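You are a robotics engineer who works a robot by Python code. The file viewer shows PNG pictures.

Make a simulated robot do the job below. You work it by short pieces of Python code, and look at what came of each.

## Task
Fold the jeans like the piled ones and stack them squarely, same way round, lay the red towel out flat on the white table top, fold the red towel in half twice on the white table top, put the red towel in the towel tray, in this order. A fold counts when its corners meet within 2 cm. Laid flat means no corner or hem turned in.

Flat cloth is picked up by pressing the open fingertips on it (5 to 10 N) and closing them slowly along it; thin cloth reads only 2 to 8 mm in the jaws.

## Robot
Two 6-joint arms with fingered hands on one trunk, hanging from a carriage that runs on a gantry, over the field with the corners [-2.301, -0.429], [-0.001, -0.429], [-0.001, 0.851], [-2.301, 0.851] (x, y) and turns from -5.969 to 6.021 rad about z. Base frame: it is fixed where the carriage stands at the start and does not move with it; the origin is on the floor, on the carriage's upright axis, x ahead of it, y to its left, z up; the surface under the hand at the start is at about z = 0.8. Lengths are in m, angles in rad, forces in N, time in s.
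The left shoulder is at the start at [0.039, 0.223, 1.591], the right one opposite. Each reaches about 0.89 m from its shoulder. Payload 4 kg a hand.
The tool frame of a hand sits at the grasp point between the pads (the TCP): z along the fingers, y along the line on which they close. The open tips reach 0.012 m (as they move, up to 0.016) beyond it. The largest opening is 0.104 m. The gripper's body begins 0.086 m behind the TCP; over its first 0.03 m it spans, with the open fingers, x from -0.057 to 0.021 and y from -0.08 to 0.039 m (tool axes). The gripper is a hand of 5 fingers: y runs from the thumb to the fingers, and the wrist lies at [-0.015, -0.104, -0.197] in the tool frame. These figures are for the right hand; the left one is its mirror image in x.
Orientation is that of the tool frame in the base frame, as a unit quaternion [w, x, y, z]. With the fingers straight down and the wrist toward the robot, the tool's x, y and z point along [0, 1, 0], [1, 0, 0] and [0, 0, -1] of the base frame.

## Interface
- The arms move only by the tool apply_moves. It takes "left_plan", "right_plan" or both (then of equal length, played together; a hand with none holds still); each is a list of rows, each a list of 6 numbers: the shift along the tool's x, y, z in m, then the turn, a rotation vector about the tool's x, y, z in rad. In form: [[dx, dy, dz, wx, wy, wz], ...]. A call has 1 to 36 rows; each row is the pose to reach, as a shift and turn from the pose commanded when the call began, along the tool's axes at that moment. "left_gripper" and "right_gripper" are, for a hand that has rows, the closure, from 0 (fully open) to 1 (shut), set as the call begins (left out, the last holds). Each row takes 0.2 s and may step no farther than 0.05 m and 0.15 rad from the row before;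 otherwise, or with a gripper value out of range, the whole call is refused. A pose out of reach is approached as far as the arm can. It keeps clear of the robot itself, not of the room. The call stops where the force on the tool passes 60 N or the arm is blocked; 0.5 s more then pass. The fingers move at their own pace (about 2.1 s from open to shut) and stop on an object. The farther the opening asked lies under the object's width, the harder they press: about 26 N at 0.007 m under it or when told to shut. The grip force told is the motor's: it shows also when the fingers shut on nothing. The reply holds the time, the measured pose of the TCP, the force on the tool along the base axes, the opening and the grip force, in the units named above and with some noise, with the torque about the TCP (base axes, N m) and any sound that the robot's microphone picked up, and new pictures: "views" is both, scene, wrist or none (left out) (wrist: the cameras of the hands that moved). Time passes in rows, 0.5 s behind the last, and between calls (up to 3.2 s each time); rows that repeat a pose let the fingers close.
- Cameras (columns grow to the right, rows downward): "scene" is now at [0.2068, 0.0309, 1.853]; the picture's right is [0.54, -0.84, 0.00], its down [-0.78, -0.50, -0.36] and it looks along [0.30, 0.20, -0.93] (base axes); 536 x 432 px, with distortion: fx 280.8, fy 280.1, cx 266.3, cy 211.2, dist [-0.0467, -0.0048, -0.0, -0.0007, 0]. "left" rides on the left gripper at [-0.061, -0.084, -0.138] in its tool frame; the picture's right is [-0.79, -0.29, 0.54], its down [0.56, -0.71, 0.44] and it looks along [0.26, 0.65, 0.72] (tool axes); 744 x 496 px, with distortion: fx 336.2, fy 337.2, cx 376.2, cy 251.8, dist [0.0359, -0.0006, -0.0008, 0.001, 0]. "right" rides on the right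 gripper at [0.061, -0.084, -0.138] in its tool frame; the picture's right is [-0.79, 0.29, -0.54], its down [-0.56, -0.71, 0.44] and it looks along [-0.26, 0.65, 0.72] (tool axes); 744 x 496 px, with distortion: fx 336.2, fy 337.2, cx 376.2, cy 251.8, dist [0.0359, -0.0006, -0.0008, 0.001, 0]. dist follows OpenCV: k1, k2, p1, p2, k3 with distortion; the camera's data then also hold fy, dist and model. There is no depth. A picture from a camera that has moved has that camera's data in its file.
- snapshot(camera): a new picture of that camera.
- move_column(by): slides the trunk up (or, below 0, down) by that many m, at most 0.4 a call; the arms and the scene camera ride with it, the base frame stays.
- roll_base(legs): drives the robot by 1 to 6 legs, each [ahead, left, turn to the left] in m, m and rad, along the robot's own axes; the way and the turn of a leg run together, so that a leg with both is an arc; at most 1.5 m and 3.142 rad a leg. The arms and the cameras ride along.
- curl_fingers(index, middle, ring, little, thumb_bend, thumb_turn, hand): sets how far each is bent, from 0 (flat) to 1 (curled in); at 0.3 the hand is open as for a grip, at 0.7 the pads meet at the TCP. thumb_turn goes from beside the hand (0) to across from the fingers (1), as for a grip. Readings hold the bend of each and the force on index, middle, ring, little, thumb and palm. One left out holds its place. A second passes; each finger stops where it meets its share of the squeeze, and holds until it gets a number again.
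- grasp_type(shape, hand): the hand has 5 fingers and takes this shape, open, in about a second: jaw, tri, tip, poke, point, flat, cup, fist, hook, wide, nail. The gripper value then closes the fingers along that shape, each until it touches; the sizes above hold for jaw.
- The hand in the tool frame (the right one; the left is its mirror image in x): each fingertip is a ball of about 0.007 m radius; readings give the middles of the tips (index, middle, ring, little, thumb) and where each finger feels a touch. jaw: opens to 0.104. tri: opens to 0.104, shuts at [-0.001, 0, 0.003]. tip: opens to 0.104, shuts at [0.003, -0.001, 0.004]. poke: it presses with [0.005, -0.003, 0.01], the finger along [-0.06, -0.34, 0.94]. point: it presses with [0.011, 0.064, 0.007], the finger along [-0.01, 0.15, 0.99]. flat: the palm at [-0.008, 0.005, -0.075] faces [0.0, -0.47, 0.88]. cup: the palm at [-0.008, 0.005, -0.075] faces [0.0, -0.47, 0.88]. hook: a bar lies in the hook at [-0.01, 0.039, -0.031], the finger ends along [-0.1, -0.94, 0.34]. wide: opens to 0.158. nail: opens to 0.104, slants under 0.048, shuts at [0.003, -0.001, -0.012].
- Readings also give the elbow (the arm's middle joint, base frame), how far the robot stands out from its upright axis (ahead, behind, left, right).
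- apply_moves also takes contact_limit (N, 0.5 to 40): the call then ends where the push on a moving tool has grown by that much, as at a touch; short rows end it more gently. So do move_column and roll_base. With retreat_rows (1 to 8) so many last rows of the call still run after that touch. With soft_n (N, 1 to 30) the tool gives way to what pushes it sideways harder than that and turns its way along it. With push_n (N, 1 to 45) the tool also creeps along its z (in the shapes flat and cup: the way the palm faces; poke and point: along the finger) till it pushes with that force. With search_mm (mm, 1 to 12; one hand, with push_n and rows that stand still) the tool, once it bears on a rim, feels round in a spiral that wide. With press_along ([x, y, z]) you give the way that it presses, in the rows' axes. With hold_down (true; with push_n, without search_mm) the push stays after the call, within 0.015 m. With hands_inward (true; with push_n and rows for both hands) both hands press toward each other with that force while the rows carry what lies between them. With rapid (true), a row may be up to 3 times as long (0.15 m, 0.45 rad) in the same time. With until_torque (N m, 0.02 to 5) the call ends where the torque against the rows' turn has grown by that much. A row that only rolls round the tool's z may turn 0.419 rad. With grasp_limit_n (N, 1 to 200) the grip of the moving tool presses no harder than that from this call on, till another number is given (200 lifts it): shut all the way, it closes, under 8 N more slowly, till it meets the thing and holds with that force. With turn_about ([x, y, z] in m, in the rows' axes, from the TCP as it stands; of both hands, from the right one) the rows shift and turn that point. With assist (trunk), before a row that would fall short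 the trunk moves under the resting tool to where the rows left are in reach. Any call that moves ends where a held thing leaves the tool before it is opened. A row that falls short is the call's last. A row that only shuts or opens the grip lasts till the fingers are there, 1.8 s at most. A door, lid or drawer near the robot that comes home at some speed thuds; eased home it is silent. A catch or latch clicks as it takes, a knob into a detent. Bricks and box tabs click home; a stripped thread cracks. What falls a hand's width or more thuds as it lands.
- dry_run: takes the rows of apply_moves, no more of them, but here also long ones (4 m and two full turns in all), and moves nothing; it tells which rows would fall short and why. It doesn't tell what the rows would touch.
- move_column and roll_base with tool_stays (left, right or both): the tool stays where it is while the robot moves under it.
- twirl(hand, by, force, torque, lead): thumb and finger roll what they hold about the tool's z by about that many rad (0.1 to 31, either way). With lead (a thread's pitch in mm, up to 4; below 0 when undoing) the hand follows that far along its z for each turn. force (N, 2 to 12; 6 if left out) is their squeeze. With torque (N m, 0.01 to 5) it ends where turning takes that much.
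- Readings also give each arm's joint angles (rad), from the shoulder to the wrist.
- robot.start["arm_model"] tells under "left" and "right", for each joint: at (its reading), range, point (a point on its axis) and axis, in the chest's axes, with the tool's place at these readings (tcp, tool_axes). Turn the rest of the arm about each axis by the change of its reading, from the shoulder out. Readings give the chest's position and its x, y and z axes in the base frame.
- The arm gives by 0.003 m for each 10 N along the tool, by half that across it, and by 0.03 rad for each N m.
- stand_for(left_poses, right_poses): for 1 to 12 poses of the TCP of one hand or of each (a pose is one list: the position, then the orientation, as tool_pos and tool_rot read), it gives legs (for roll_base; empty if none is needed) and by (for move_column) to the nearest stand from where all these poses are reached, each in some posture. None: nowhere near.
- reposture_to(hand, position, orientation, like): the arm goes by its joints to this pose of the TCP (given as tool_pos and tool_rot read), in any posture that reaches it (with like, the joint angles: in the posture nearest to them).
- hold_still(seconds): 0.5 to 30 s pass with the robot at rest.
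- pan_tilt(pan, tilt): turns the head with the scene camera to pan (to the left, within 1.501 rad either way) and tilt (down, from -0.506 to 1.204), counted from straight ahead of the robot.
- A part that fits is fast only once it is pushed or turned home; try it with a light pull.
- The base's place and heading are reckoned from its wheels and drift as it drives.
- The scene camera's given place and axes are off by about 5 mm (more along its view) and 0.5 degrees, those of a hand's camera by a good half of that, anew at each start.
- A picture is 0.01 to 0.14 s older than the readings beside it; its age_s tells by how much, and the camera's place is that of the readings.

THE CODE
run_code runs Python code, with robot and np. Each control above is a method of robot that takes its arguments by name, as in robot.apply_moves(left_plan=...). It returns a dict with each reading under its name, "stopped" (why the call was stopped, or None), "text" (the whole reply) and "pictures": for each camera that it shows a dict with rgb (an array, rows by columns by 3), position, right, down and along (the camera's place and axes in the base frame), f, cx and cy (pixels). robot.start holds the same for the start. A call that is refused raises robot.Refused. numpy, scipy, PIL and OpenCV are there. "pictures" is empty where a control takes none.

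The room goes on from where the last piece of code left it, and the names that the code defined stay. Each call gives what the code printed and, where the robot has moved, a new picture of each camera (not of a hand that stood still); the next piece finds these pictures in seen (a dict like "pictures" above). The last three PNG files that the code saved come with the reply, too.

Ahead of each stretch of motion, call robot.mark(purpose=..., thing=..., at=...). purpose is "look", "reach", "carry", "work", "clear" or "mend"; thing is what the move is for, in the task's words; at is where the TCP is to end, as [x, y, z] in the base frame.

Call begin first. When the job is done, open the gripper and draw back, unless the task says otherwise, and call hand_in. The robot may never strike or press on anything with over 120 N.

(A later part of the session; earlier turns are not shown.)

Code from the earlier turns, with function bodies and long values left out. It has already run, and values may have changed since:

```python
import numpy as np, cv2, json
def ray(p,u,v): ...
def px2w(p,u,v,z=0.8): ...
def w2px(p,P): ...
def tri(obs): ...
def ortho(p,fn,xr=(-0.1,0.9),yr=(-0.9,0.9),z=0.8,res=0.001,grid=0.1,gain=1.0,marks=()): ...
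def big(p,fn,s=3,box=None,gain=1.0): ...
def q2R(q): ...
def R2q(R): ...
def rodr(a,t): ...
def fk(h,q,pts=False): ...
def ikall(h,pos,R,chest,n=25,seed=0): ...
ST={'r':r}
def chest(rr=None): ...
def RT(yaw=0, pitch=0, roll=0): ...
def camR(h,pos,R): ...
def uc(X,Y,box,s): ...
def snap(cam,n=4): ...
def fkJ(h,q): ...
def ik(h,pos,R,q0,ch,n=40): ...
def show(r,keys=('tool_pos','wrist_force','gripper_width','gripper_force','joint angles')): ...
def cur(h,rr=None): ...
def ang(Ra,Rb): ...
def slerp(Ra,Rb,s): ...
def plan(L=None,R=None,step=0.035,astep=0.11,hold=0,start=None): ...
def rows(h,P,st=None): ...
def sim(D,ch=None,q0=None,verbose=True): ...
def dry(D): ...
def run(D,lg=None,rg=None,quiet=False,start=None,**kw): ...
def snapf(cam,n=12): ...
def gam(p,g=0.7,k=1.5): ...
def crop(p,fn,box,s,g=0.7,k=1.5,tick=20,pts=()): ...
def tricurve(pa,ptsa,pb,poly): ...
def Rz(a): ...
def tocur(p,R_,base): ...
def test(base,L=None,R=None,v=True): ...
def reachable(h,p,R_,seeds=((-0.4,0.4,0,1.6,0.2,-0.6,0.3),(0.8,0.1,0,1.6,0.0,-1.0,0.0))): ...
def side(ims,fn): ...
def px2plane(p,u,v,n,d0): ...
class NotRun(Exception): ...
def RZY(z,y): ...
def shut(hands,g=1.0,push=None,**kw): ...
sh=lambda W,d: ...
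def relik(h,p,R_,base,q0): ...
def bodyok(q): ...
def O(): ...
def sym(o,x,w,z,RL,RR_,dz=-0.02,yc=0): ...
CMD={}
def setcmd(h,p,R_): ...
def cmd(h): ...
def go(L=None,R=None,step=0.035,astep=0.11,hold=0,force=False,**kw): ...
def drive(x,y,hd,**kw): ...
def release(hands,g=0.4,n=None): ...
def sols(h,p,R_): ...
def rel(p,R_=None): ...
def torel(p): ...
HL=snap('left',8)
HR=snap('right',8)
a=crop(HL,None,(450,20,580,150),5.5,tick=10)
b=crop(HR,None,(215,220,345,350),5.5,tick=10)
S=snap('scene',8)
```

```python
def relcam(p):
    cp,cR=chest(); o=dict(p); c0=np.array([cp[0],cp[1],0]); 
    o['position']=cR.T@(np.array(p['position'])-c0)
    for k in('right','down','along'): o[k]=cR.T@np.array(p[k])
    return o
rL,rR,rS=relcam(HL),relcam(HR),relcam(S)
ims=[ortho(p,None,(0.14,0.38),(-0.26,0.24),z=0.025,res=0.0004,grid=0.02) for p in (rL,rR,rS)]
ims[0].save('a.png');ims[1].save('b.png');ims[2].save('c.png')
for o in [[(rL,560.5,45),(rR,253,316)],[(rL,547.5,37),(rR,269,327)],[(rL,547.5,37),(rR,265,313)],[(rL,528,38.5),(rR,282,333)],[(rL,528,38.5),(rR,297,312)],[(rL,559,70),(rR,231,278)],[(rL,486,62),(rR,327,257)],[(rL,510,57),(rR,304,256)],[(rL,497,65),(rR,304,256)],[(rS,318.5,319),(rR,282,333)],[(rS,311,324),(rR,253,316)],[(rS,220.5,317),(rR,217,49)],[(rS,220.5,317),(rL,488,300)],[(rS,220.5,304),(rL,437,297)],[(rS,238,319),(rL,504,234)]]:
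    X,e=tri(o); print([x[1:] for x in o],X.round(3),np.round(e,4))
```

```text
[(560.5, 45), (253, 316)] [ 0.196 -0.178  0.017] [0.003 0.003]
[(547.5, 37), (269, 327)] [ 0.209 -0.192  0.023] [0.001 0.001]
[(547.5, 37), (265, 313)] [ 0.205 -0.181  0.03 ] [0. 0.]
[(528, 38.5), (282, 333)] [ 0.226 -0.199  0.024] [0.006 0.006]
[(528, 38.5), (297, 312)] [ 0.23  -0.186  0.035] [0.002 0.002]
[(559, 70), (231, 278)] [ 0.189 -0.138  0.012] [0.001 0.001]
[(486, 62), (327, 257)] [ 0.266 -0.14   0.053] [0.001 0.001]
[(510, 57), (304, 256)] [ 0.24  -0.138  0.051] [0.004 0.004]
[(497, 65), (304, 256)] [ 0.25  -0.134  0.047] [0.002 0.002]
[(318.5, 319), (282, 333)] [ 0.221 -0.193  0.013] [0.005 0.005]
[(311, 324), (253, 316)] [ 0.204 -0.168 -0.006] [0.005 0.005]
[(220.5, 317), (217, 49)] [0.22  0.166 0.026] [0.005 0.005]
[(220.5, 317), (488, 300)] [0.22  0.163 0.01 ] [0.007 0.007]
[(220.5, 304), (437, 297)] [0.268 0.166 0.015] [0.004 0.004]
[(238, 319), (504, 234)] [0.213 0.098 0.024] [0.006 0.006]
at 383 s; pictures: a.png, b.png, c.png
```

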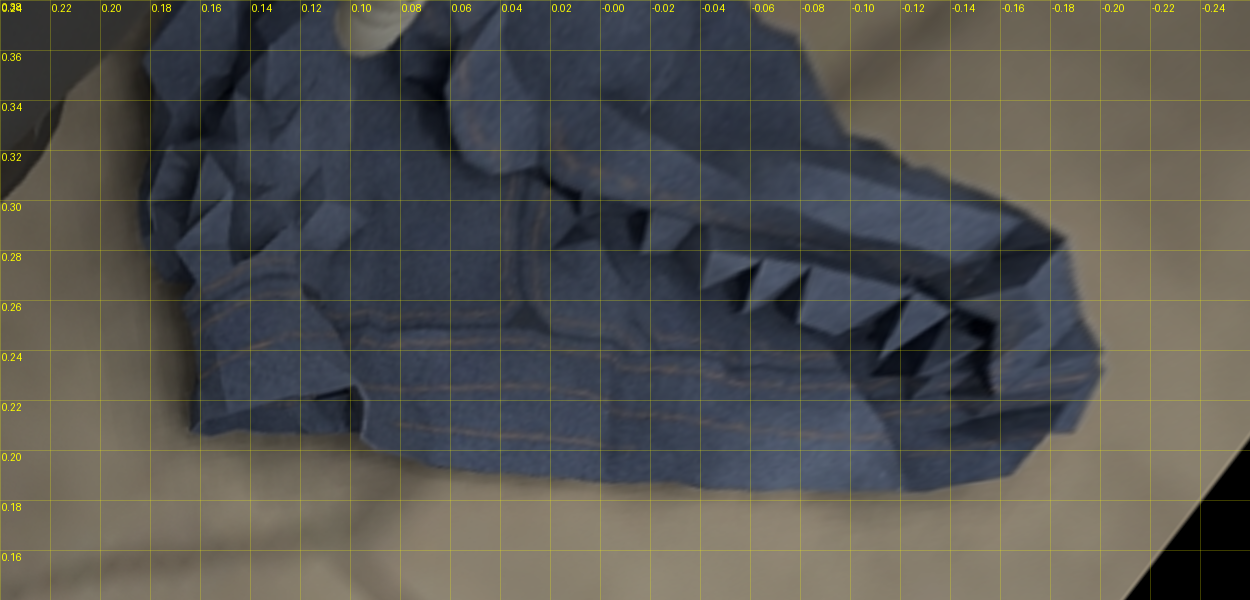

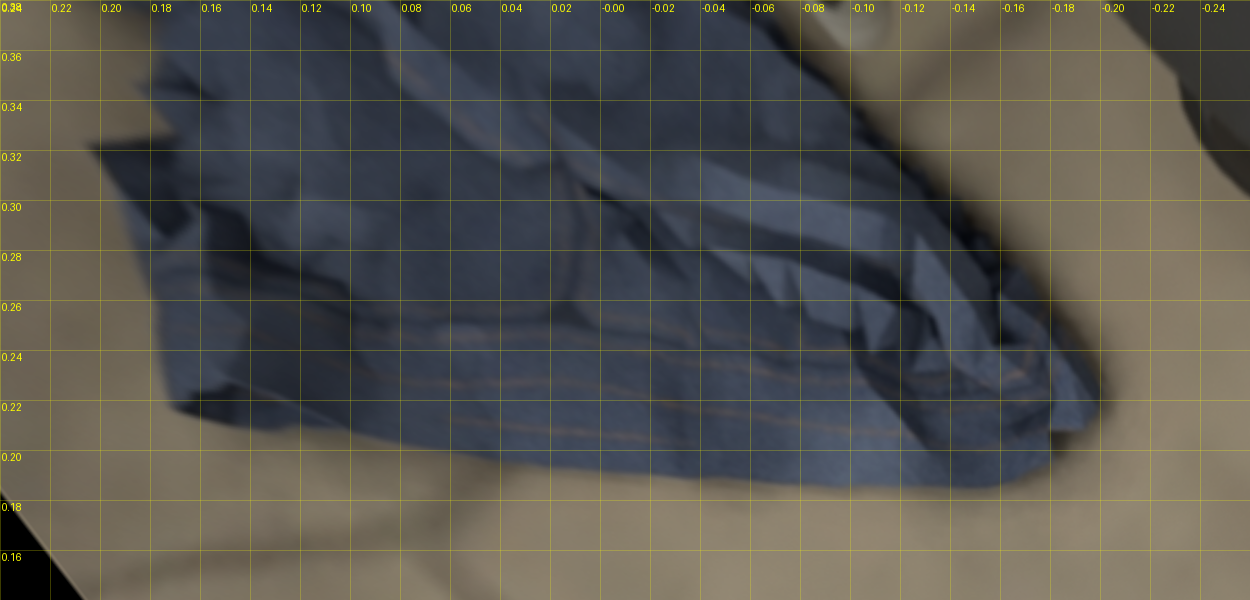

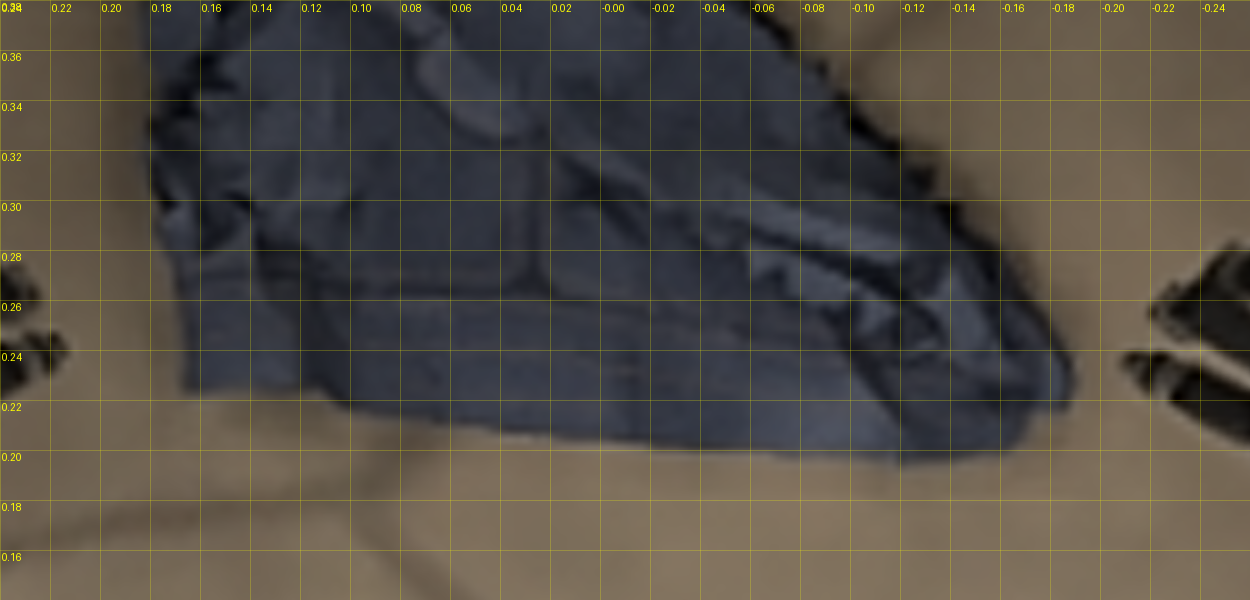

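```python
cp,cR=chest(); hd=np.degrees(np.arctan2(cR[1,0],cR[0,0])); print(hd)
def W(x,y,z): return np.array([cp[0],cp[1],0])+cR@np.array([x,y,0])+[0,0,z]
for yl,yr,pt in [(-70,85,3),(-75,90,3),(-80,90,5),(-70,80,5),(-60,75,3)]:
    L=[(W(0.243,0.135,0.08),RT(hd+yl,pt)),(W(0.243,0.135,0.008),RT(hd+yl,pt))]
    R=[(W(0.221,-0.163,0.08),RT(hd+yr,pt)),(W(0.221,-0.163,0.008),RT(hd+yr,pt))]
    D=plan(L,R); ok,q=sim(D); print(yl,yr,pt,dry(D)[:400]); print()
```

```text
-47.76408063268196
 sim left n 8 maxdq 0.39 end [ 0.06 -0.01  0.    0.62  1.09 -0.74 -2.08] min|q5| 0.74 bad []
 sim right n 8 maxdq 0.48 end [ 0.13  0.04  0.    0.48  1.05 -0.88 -2.29] min|q5| 0.88 bad []
-70 85 3 every row is in reach
left fingertips at the last pose, as now bent (base frame): [[-0.309, 0.123, 0.007], [-0.291, 0.114, 0.007], [-0.272, 0.104, 0.011], [-0.25, 0.1, 0.026], [-0.249, 0.215, 0.002]]
right fingertips at the last pose, as now bent (base frame): [[-0.472, 0.022, 0.006], [-0.46, 0.006, 0.006], [-0.448, -0.011, 0.009], [-0.438, -0.032, 0.026], [-0.553, -0.052, 0.002]]

 sim left n 9 maxdq 0.43 end [ 0.11 -0.    0.    0.54  1.07 -0.78 -2.15] min|q5| 0.78 bad []
 sim right n 9 maxdq 0.72 end [ 0.28  0.04  0.    0.21  1.08 -0.86 -2.47] min|q5| 0.86 bad []
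-75 90 3 every row is in reach
left fingertips at the last pose, as now bent (base frame): [[-0.312, 0.126, 0.007], [-0.296, 0.115, 0.007], [-0.278, 0.104, 0.011], [-0.256, 0.098, 0.026], [-0.245, 0.212, 0.002]]
right fingertips at the last pose, as now bent (base frame): [[-0.476, 0.025, 0.006], [-0.463, 0.01, 0.006], [-0.449, -0.006, 0.009], [-0.437, -0.026, 0.026], [-0.55, -0.056, 0.002]]

 sim left n 9 maxdq 0.87 end [ 0.38  0.02  0.    0.03  1.3  -0.76 -2.54] min|q5| 0.76 bad [(8, 0.004)]
 sim right n 9 maxdq 0.46 end [ 0.17  0.04  0.    0.43  1.04 -0.94 -2.36] min|q5| 0.88 bad [(8, 0.016)]
-80 90 5 right hand would fall short: row 9 (row 9: the arm is stretched; short by 0.006 m and 0.0 rad; no clear posture reaches the last pose from here; with assist the robot looks for a place from which the rows are in reach)
left fingertips at the last pose, as now bent (base frame): [[-0.316, 0.13, 0.009], [-0.3, 0.117, 0.009], [-0.283, 0.105, 0.013], [-0.261, 0.097, 0.027], [-0.241, 0.209, 0.0]]
right

 sim left n 7 maxdq 0.45 end [ 0.09  0.01  0.    0.55  1.19 -0.76 -2.18] min|q5| 0.76 bad []
 sim right n 7 maxdq 0.53 end [ 0.14  0.06  0.    0.45  1.17 -0.86 -2.33] min|q5| 0.86 bad []
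-70 80 5 every row is in reach
left fingertips at the last pose, as now bent (base frame): [[-0.309, 0.123, 0.009], [-0.291, 0.114, 0.009], [-0.272, 0.104, 0.013], [-0.25, 0.1, 0.027], [-0.249, 0.215, 0.0]]
right fingertips at the last pose, as now bent (base frame): [[-0.469, 0.018, 0.008], [-0.458, 0.001, 0.008], [-0.447, -0.016, 0.011], [-0.44, -0.039, 0.028], [-0.556, -0.048, 0.0]]

 sim left n 7 maxdq 0.31 end [-0.02 -0.01  0.    0.73  1.13 -0.65 -1.97] min|q5| 0.65 bad []
 sim right n 7 maxdq 0.36 end [ 0.03  0.04  0.    0.65  1.1  -0.82 -2.15] min|q5| 0.82 bad []
-60 75 3 every row is in reach
left fingertips at the last pose, as now bent (base frame): [[-0.301, 0.118, 0.007], [-0.282, 0.112, 0.007], [-0.262, 0.106, 0.011], [-0.239, 0.105, 0.026], [-0.258, 0.219, 0.002]]
right fingertips at the last pose, as now bent (base frame): [[-0.466, 0.015, 0.006], [-0.457, -0.003, 0.006], [-0.447, -0.022, 0.009], [-0.441, -0.044, 0.026], [-0.558, -0.044, 0.002]]
at 383 s; pictures: scene
```

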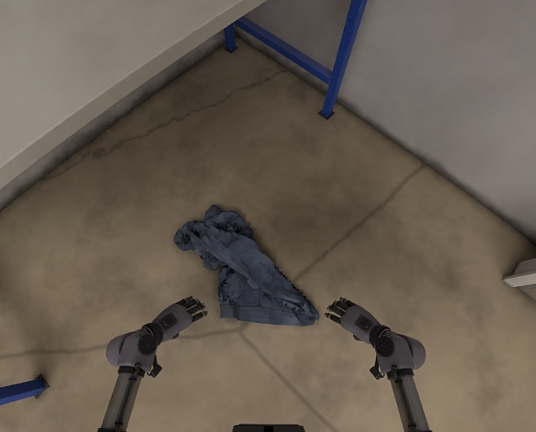

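```python
PL=W(0.243,0.134,0.0);PR=W(0.221,-0.163,0.0);RLg=RT(hd-70,3);RRg=RT(hd+85,3)
robot.mark(purpose='mend',thing='jeans on the floor: waistband corners',at=[float(x) for x in PL+[0,0,0.012]])
r=go(L=[(PL+[0,0,0.07],RLg)],R=[(PR+[0,0,0.07],RRg)],lg=0.03,rg=0.03)
HL2=snap('left',6);HR2=snap('right',6)
def tips(h,dz=None):
    p,R_=cur(h); T=[p+R_@np.array(t) for t in ST['r'][h+'_fingertips']]
    if dz is not None: T=[np.array([t[0],t[1],dz]) for t in T]
    return T
crop(HL2,'a.png',(280,120,680,496),2.5,tick=20,pts=tips('left',0.007)+[PL]);crop(HR2,'b.png',(70,120,470,496),2.5,tick=20,pts=tips('right',0.007)+[PR])
```

```text
t 385.6 stopped None base [-0.5373, 0.2586, -0.836] chest z 0.8355
  left [[-0.276, 0.1623, 0.0698], [-1.1, -0.6, 0.3], 0.0972, 0.0, [-0.204, -0.038, 0.0, 1.201, 0.82, -0.911, -1.719]]
  right [[-0.5084, -0.0184, 0.0709], [-0.1, 0.2, 0.7], 0.0957, 0.1, [-0.182, 0.023, 0.0, 1.18, 0.833, -1.094, -1.911]]
  > left joints allow a turn about the tool's z of: [1.571, -0.873]
  > right joints allow a turn about the tool's z of: [1.222, -1.571]
at 386 s; pictures: scene, right, left, a.png, b.png
```

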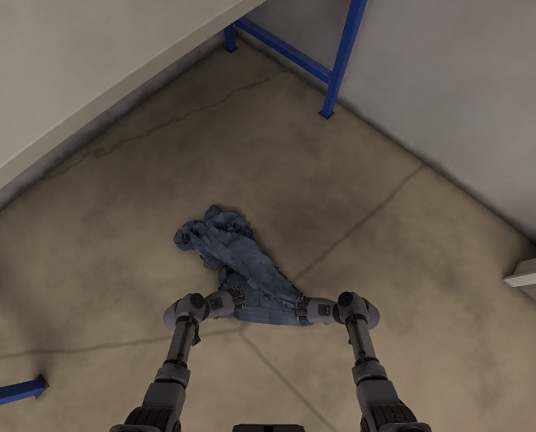

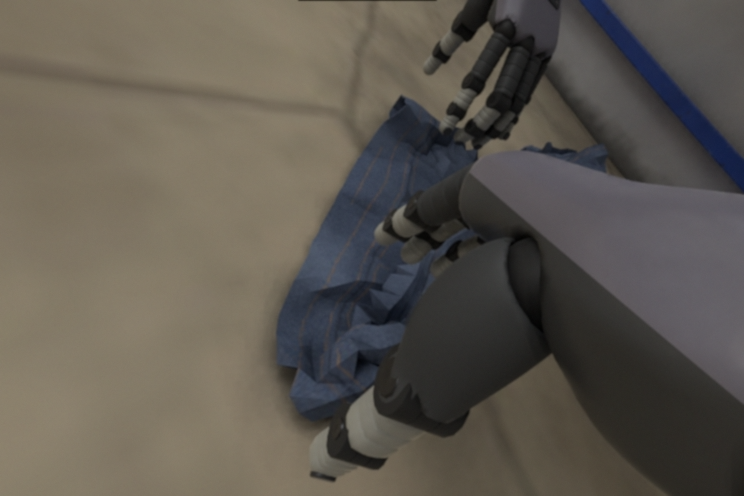

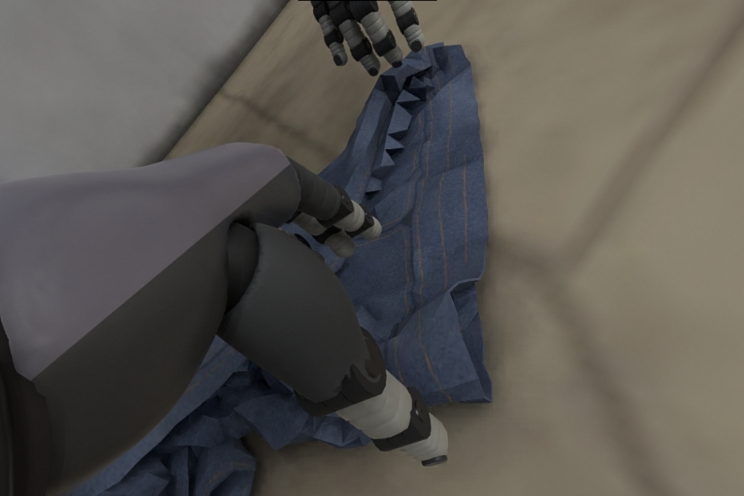

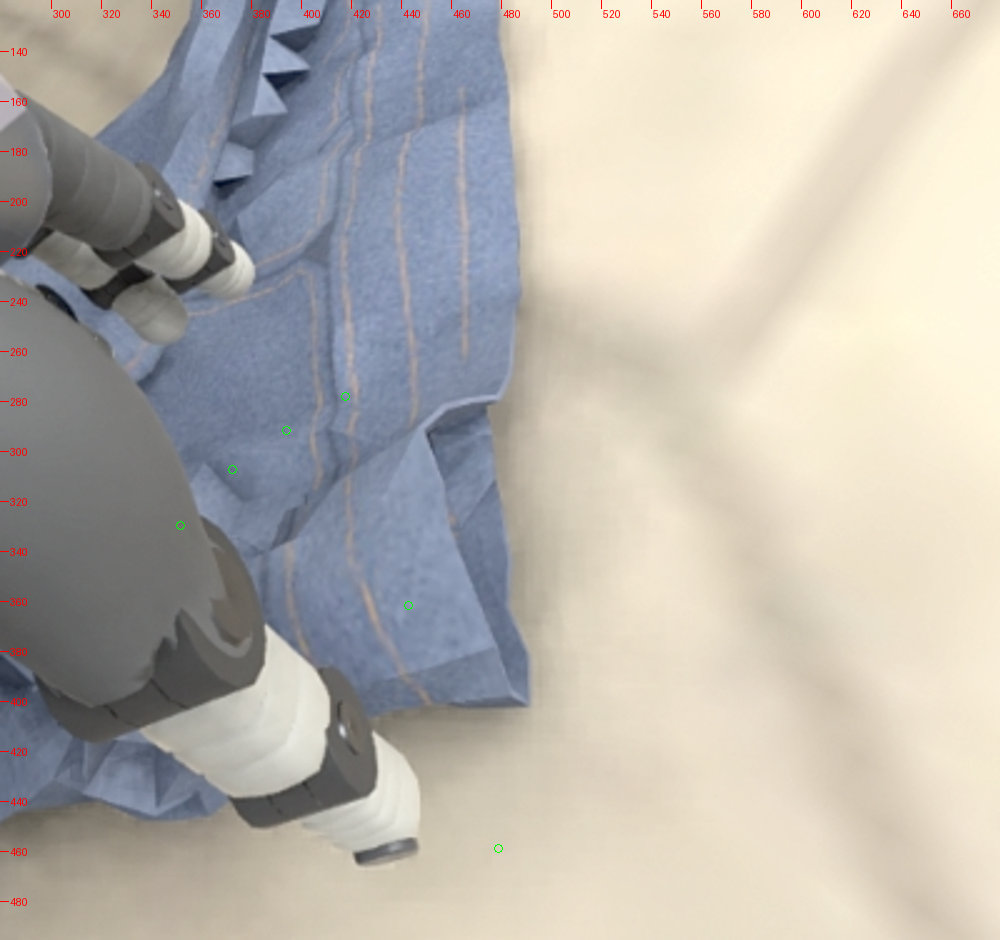

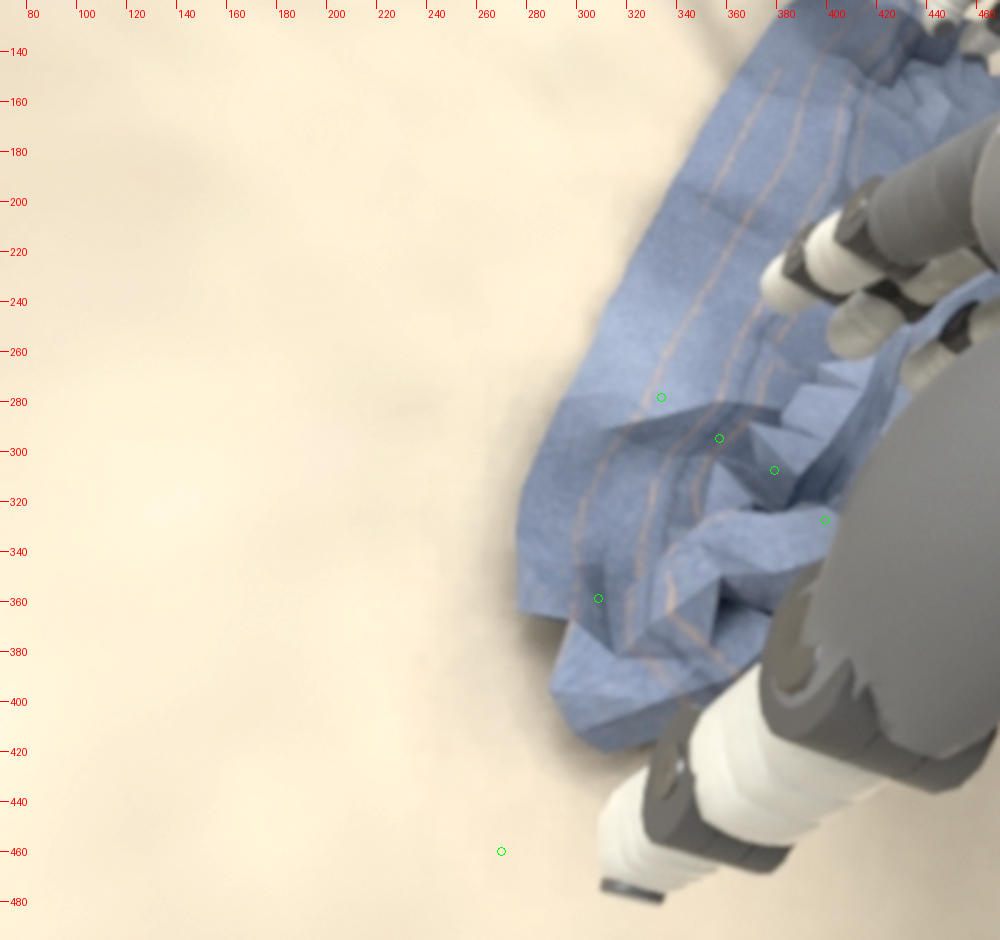

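```python
rL2,rR2=relcam(HL2),relcam(HR2)
for o in [[(rL,488,300),(rL2,491,402)],[(rL,484,236),(rL2,450,291)],[(rL,504,234),(rL2,479,279)],[(rL,467,294),(rL2,451,401)],[(rR,282,333),(rR2,312,420)],[(rR,269,327),(rR2,289,396)],[(rR,253,316),(rR2,277,364)],[(rR,265,313),(rR2,297,367)],[(rR,281,311),(rR2,317,382)],[(rR,289,300),(rR2,337,364)]]:
    X,e=tri(o); print([x[1:] for x in o],X.round(3),np.round(e,4))
for h in('left','right'): print(h,[ (torel(t)+[0,0,cp[2]]).round(3).tolist() for t in tips(h)])
```

```text
[(488, 300), (491, 402)] [0.21  0.163 0.021] [0. 0.]
[(484, 236), (450, 291)] [0.213 0.115 0.053] [0.001 0.001]
[(504, 234), (479, 279)] [0.203 0.102 0.034] [0.001 0.001]
[(467, 294), (451, 401)] [0.226 0.163 0.031] [0. 0.]
[(282, 333), (312, 420)] [ 0.293 -0.158 -0.145] [0. 0.]
[(269, 327), (289, 396)] [ 0.214 -0.189  0.01 ] [0.001 0.001]
[(253, 316), (277, 364)] [ 0.2   -0.178  0.015] [0.001 0.001]
[(265, 313), (297, 367)] [ 0.21  -0.177  0.019] [0. 0.]
[(281, 311), (317, 382)] [ 0.229 -0.175  0.007] [0.002 0.002]
[(289, 300), (337, 364)] [ 0.223 -0.176  0.042] [0.001 0.001]
left [[0.255, 0.074, 0.069], [0.275, 0.08, 0.069], [0.295, 0.088, 0.073], [0.314, 0.103, 0.09], [0.225, 0.186, 0.064]]
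right [[0.217, -0.104, 0.07], [0.239, -0.107, 0.07], [0.26, -0.107, 0.073], [0.281, -0.115, 0.092], [0.217, -0.22, 0.066]]
at 386 s; pictures: none, as the robot has not moved
```

```python
PR=W(0.225,-0.163,0.0)
r=go(L=[(PL+[0,0,0.024],RLg)],R=[(PR+[0,0,0.024],RRg)],step=0.025)
r=go(L=[(PL+[0,0,0.009],RLg)],R=[(PR+[0,0,0.009],RRg)],step=0.004,contact_limit=8)
for h in('left','right'): print(r[h+'_finger forces'])
```

```text
t 387.2 stopped None base [-0.5373, 0.2586, -0.836] chest z 0.8355
  left [[-0.2766, 0.1618, 0.0229], [-0.2, 0.0, 0.4], 0.0972, 0.0, [-0.031, -0.023, 0.0, 0.817, 0.988, -0.782, -1.946]]
  right [[-0.5061, -0.0211, 0.0248], [0.3, 0.2, 1.2], 0.0957, 0.1, [0.002, 0.028, 0.0, 0.775, 0.942, -0.958, -2.119]]
  > left joints allow a turn about the tool's z of: [0.524, -0.873]
  > right joints allow a turn about the tool's z of: [1.222, -0.524]
t 388.8 stopped stopped in row 4 (left hand): the force on the tool changed by as much as was asked; the commanded pose now lies on the row's line, as far along as the tool got base [-0.5373, 0.2586, -0.836] chest z 0.8356
  left [[-0.2757, 0.1598, 0.0122], [-0.3, 0.8, 1.9], 0.0964, 0.0, [0.028, -0.017, 0.0, 0.689, 1.051, -0.749, -2.028]]
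  right [[-0.5047, -0.0204, 0.0103], [-0.1, -0.3, 3.3], 0.0947, 0.0, [0.094, 0.033, 0.0, 0.578, 1.011, -0.904, -2.231]]
  > left joints allow a turn about the tool's z of: [0.175, -1.047]
  > right joints allow a turn about the tool's z of: [1.222, -0.175]
  > stopped in row 4 (left hand): the force on the tool changed by as much as was asked; the commanded pose now lies on the row's line, as far along as the tool got
[0.0, 0.0, 0.0, 0.0, 1.6, 0.0]
[0.0, 0.0, 0.0, 0.1, 1.5, 0.1]
at 389 s; pictures: scene, right, left
```

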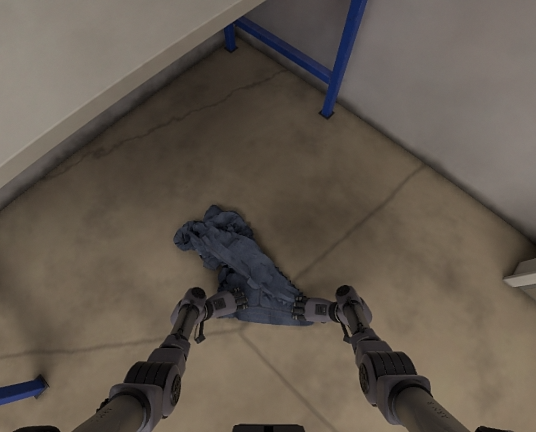

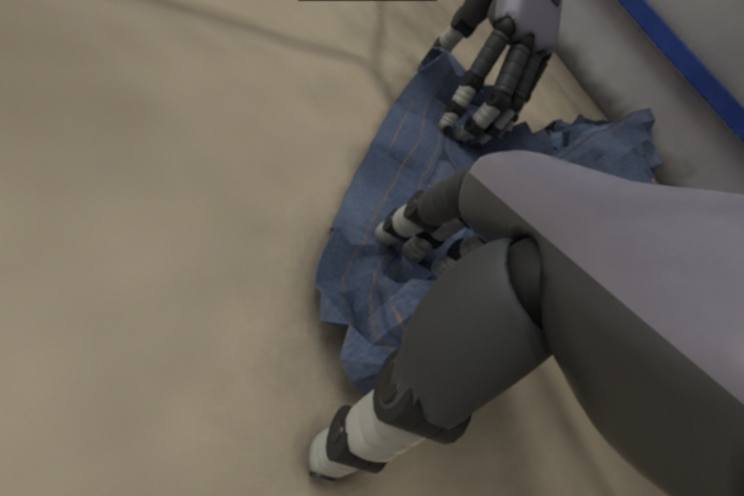

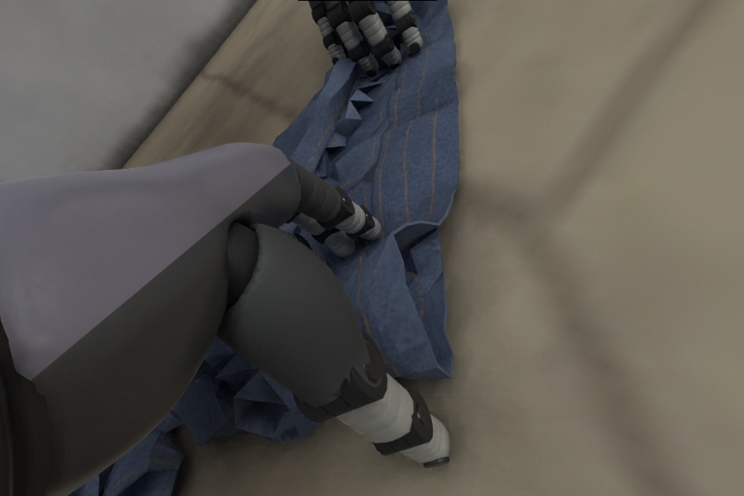

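```python
r=shut(['left','right'],1.0,push=5); CMD.clear(); show(r)
for h in('left','right'): print(r[h+'_finger forces'],r[h+'_bend'])
HL3=snap('left',6);HR3=snap('right',6)
crop(HL3,'a.png',(280,0,600,440),2.2,tick=20);crop(HR3,'b.png',(200,0,520,440),2.2,tick=20)
```

```text
t 395.8 stopped None base [-0.5373, 0.2586, -0.836] chest z 0.8357
  left [[-0.2769, 0.1596, 0.0141], [-2.4, -1.6, 5.2], 0.0061, 26.5, [0.017, -0.017, 0.0, 0.71, 1.051, -0.759, -2.023]]
  right [[-0.5047, -0.0194, 0.0137], [1.9, 1.9, 3.6], 0.001, 26.0, [0.075, 0.031, 0.0, 0.618, 0.998, -0.918, -2.211]]
  > left joints allow a turn about the tool's z of: [0.349, -1.047]
  > right joints allow a turn about the tool's z of: [1.222, -0.175]
[0.0, 0.0, 0.1, 0.1, 0.0, 0.0] [0.63, 0.61, 0.7, 0.68, 0.7, 1.0]
[0.1, 0.0, 0.1, 0.0, 0.0, 0.0] [0.69, 0.66, 0.71, 0.72, 0.7, 1.0]
at 396 s; pictures: scene, right, left, a.png, b.png
```

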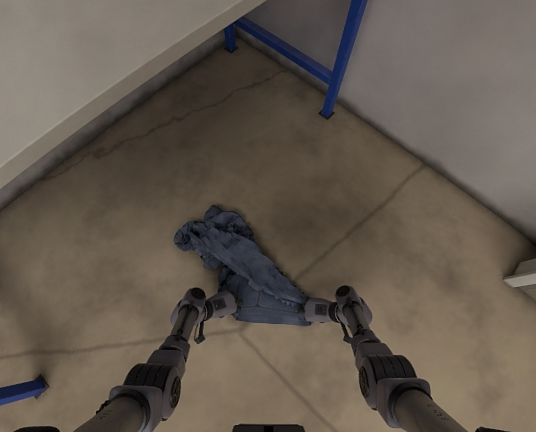

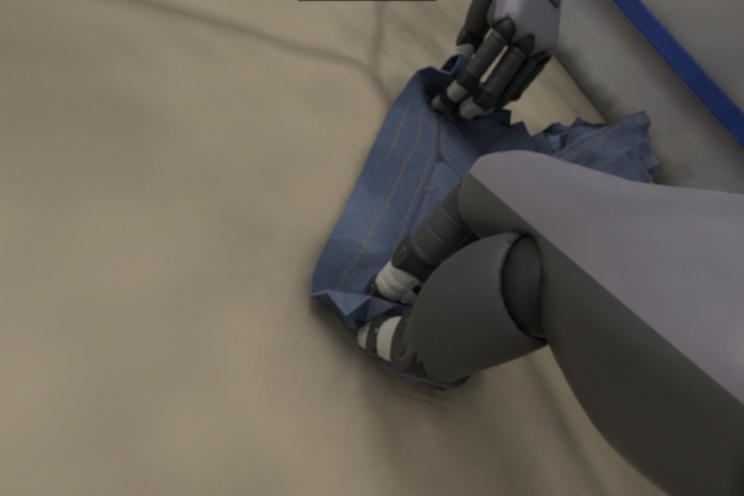

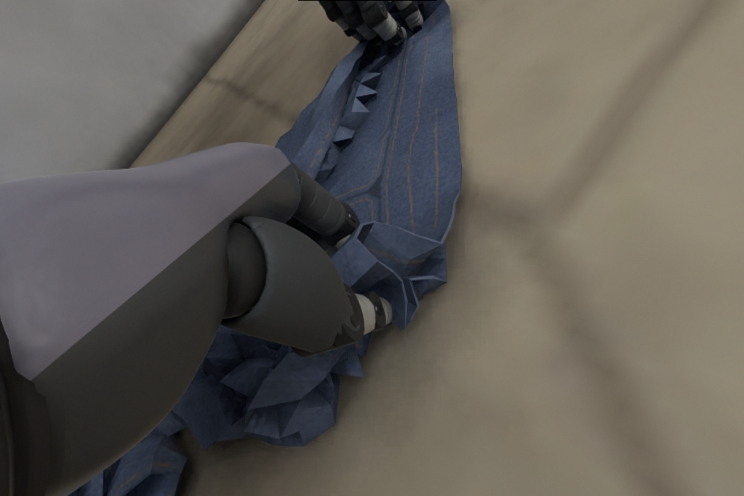

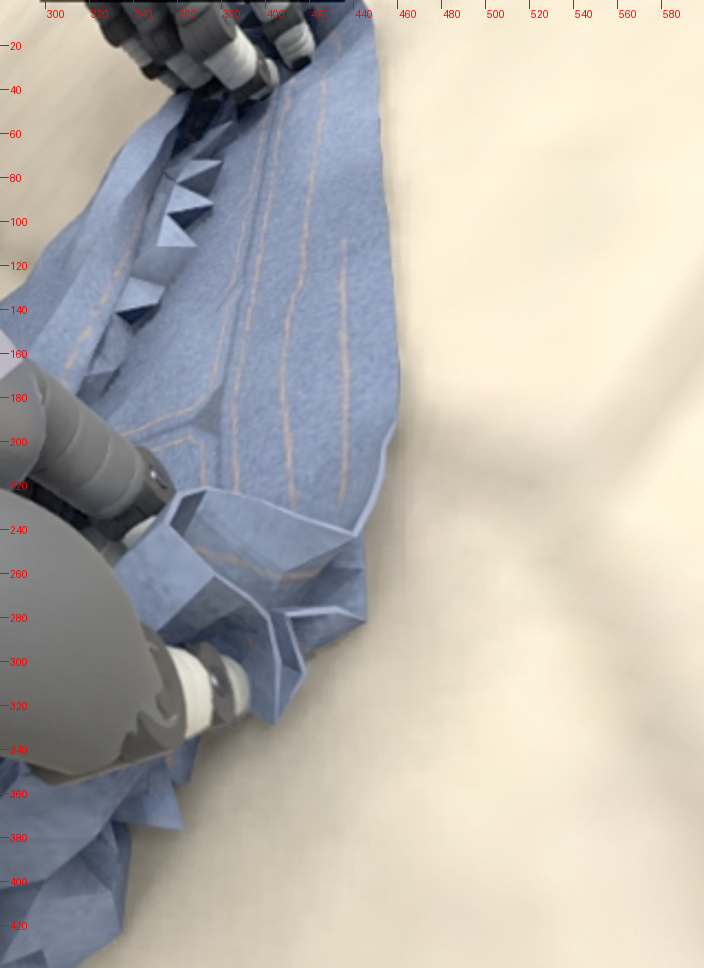

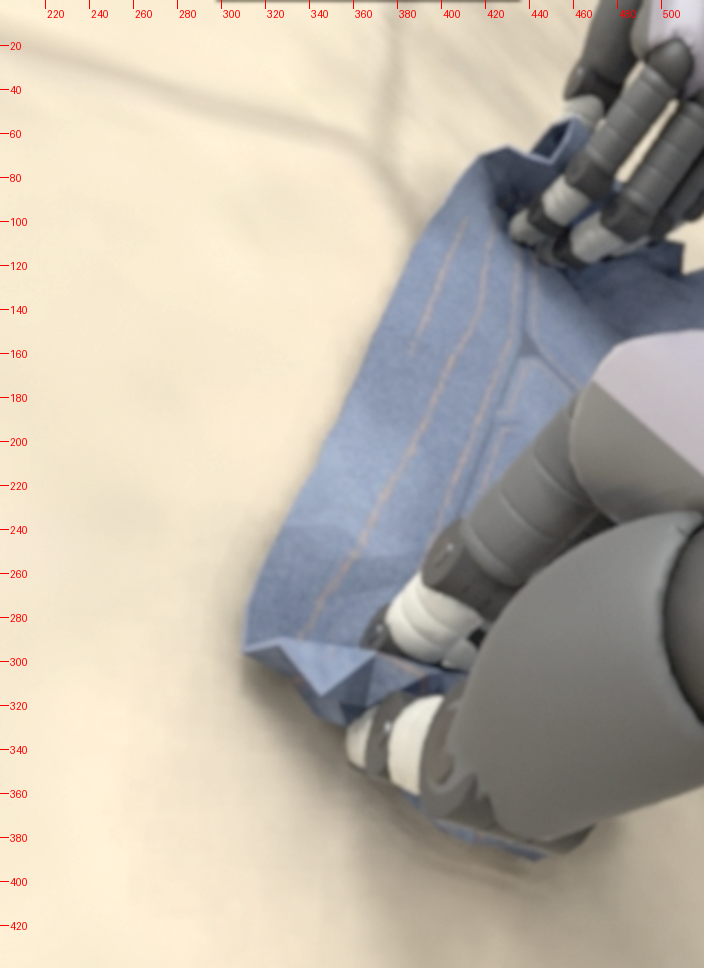

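```python
robot.mark(purpose='mend',thing='jeans: lift off the floor',at=[float(x) for x in W(0.3,0.15,0.22)])
r=go(L=[(W(0.243,0.134,0.05),RT(hd-70,5)),(W(0.31,0.148,0.22),RT(hd-62,22))],R=[(W(0.227,-0.16,0.05),RT(hd+83,5)),(W(0.31,-0.148,0.22),RT(hd+68,22))],step=[0.015,0.03])
HL3=snap('left',4);HR3=snap('right',4)
crop(HL3,'a.png',(0,0,744,496),1.5,tick=40);crop(HR3,'b.png',(0,0,744,496),1.5,tick=40)
```

```text
t 399.1 stopped None base [-0.5373, 0.2586, -0.836] chest z 0.8357
  left [[-0.2199, 0.1254, 0.2192], [0.2, -0.5, -1.3], 0.0053, 26.3, [-0.342, 0.154, 0.0, 1.728, 1.187, -1.037, -1.463]]
  right [[-0.4385, -0.0735, 0.2166], [1.7, 0.5, -2.1], 0.0001, 25.6, [-0.291, 0.166, 0.0, 1.682, 1.208, -1.138, -1.511]]
  > left joints allow a turn about the tool's z of: [1.745, -1.047]
  > right joints allow a turn about the tool's z of: [1.222, -1.745]
at 399 s; pictures: scene, right, left, a.png, b.png
```

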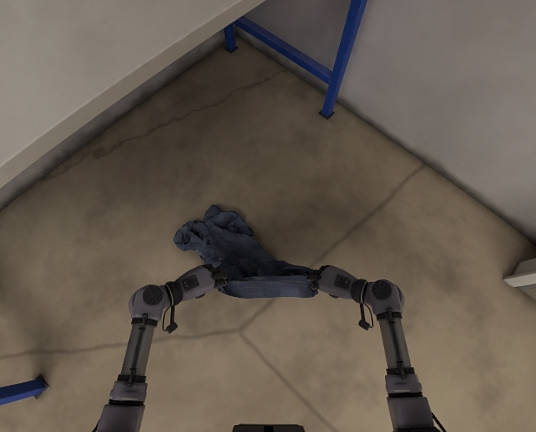

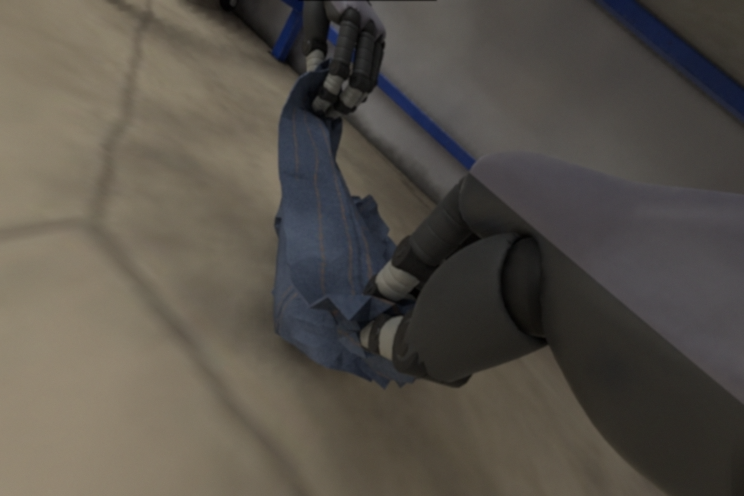

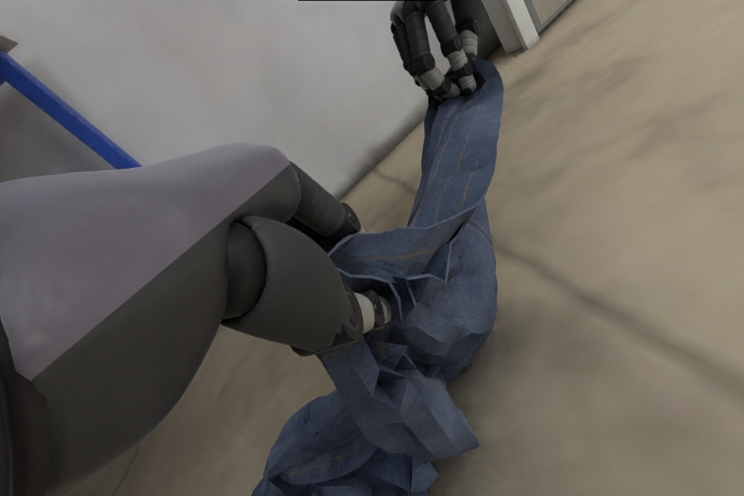

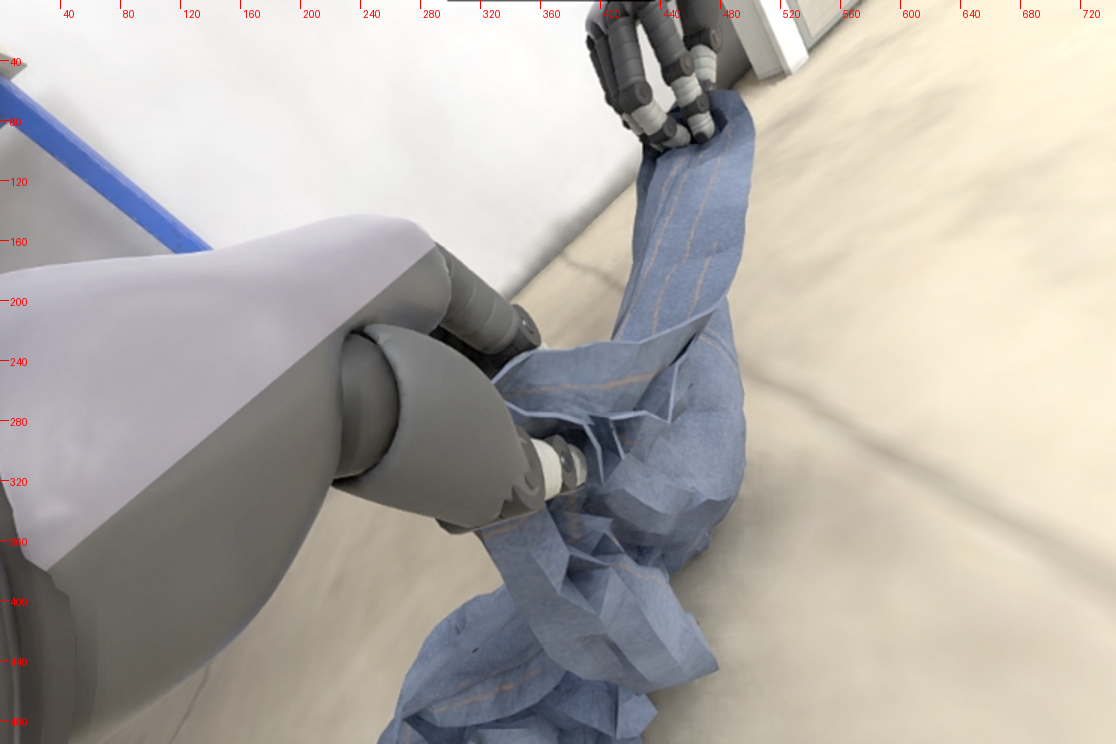

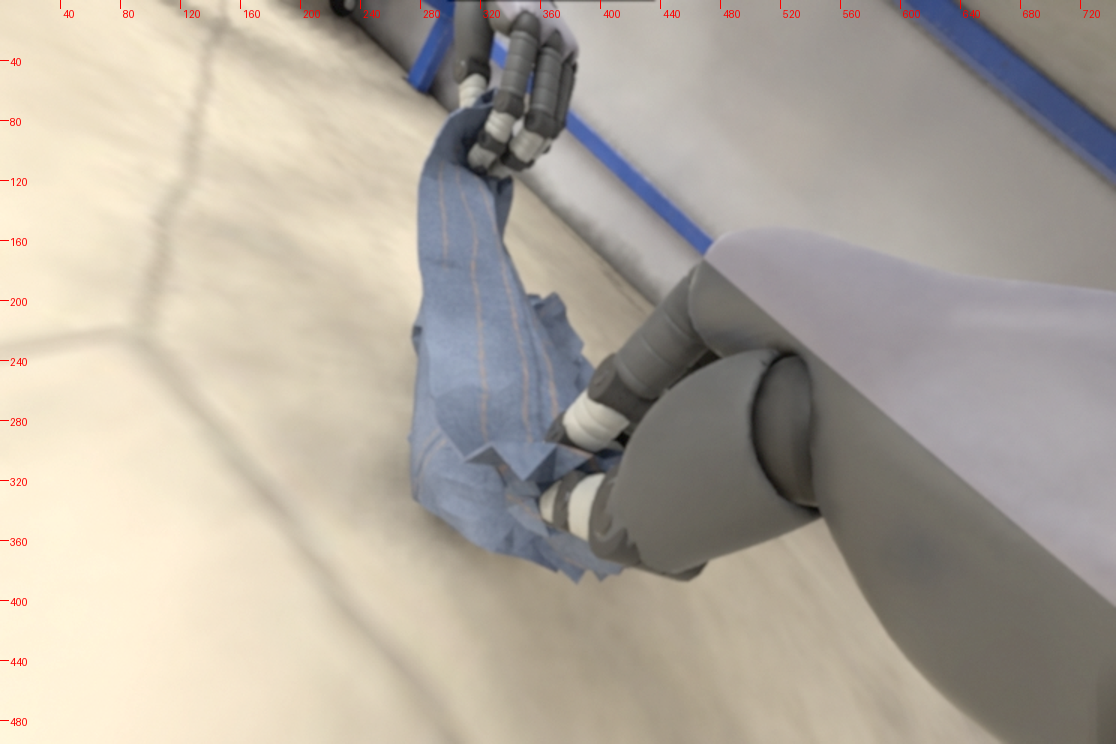

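```python
robot.mark(purpose='mend',thing='jeans: lift off the floor',at=[-0.22,0.125,0.92])
r=robot.move_column(by=0.36); ST['r']=r; show(r)
if not r['stopped'] and r['left_wrist_force'][2]<-1 and r['right_wrist_force'][2]<-1:
    r=robot.move_column(by=0.33); ST['r']=r; show(r)
```

```text
t 404.1 stopped None base [-0.5373, 0.2586, -0.836] chest z 1.1926
  left [[-0.2193, 0.1241, 0.5788], [-0.2, -0.5, -2.6], 0.0052, 25.8, [-0.346, 0.154, 0.0, 1.735, 1.183, -1.038, -1.457]]
  right [[-0.438, -0.0732, 0.5762], [-0.2, 0.4, -3.0], 0.0001, 26.2, [-0.295, 0.168, 0.0, 1.691, 1.21, -1.136, -1.513]]
t 408.7 stopped None base [-0.5373, 0.2586, -0.836] chest z 1.526
  left [[-0.221, 0.1255, 0.9085], [-1.5, -0.5, -2.8], 0.0051, 26.5, [-0.34, 0.152, 0.0, 1.724, 1.187, -1.037, -1.466]]
  right [[-0.4397, -0.0737, 0.9067], [1.0, 0.4, -2.9], 0.0001, 25.7, [-0.291, 0.168, 0.0, 1.679, 1.215, -1.133, -1.522]]
at 409 s; pictures: scene, right, left
```

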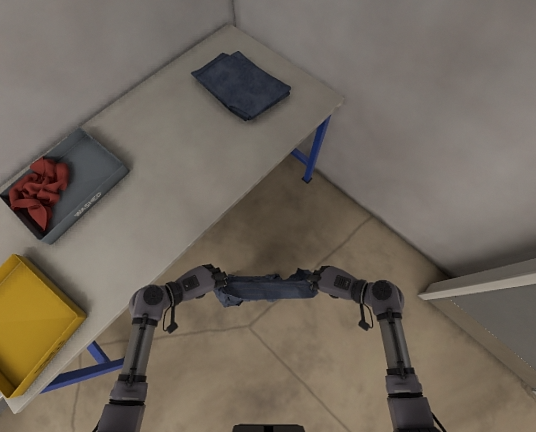

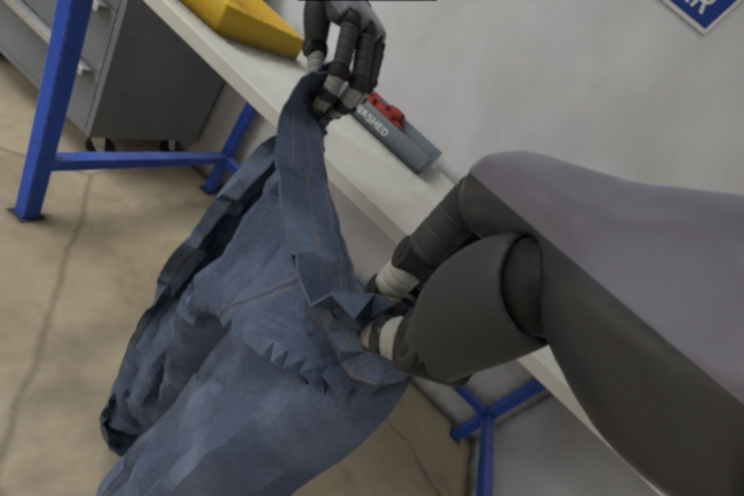

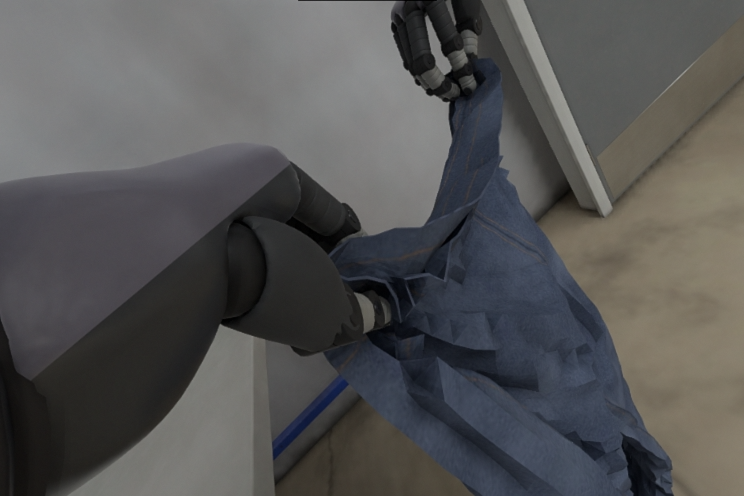

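```python
cp,cR=chest()
robot.mark(purpose='carry',thing='jeans',at=[-0.25,0.0,1.15])
r=go(L=[(W(0.40,0.155,1.15),RT(hd-55,38))],R=[(W(0.40,-0.155,1.15),RT(hd+58,38))],step=0.035)
r=drive(-0.66,-0.15,0.0); show(r)
HL3=snap('left',4);HR3=snap('right',4);S=snap('scene',6)
crop(HL3,'a.png',(0,0,744,496),1.5,tick=40);crop(HR3,'b.png',(0,0,744,496),1.5,tick=40);crop(S,'c.png',(160,140,380,340),5,tick=20)
```

```text
t 410.8 stopped None base [-0.5373, 0.2586, -0.836] chest z 1.526
  left [[-0.1561, 0.0624, 1.1483], [-2.2, -2.1, -3.5], 0.0048, 26.0, [-0.298, 0.428, 0.0, 2.244, 1.332, -0.894, -0.883]]
  right [[-0.381, -0.145, 1.1479], [2.6, 2.9, -2.2], 0.0001, 26.4, [-0.267, 0.449, 0.0, 2.217, 1.395, -0.93, -0.916]]
  > left joints allow a turn about the tool's z of: [1.396, -0.873]
  > right joints allow a turn about the tool's z of: [1.047, -1.396]
t 413.6 stopped None base [-0.6623, -0.1553, -0.007] chest z 1.5244
  left [[-0.2608, -0.0028, 1.1497], [0.3, -3.3, -4.6], 0.0048, 25.3, [-0.3, 0.426, 0.0, 2.244, 1.333, -0.892, -0.887]]
  right [[-0.2607, -0.3099, 1.1491], [0.4, 3.4, -2.9], 0.0001, 26.0, [-0.271, 0.449, 0.0, 2.218, 1.396, -0.929, -0.918]]
at 414 s; pictures: scene, right, left, a.png, b.png, c.png
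```

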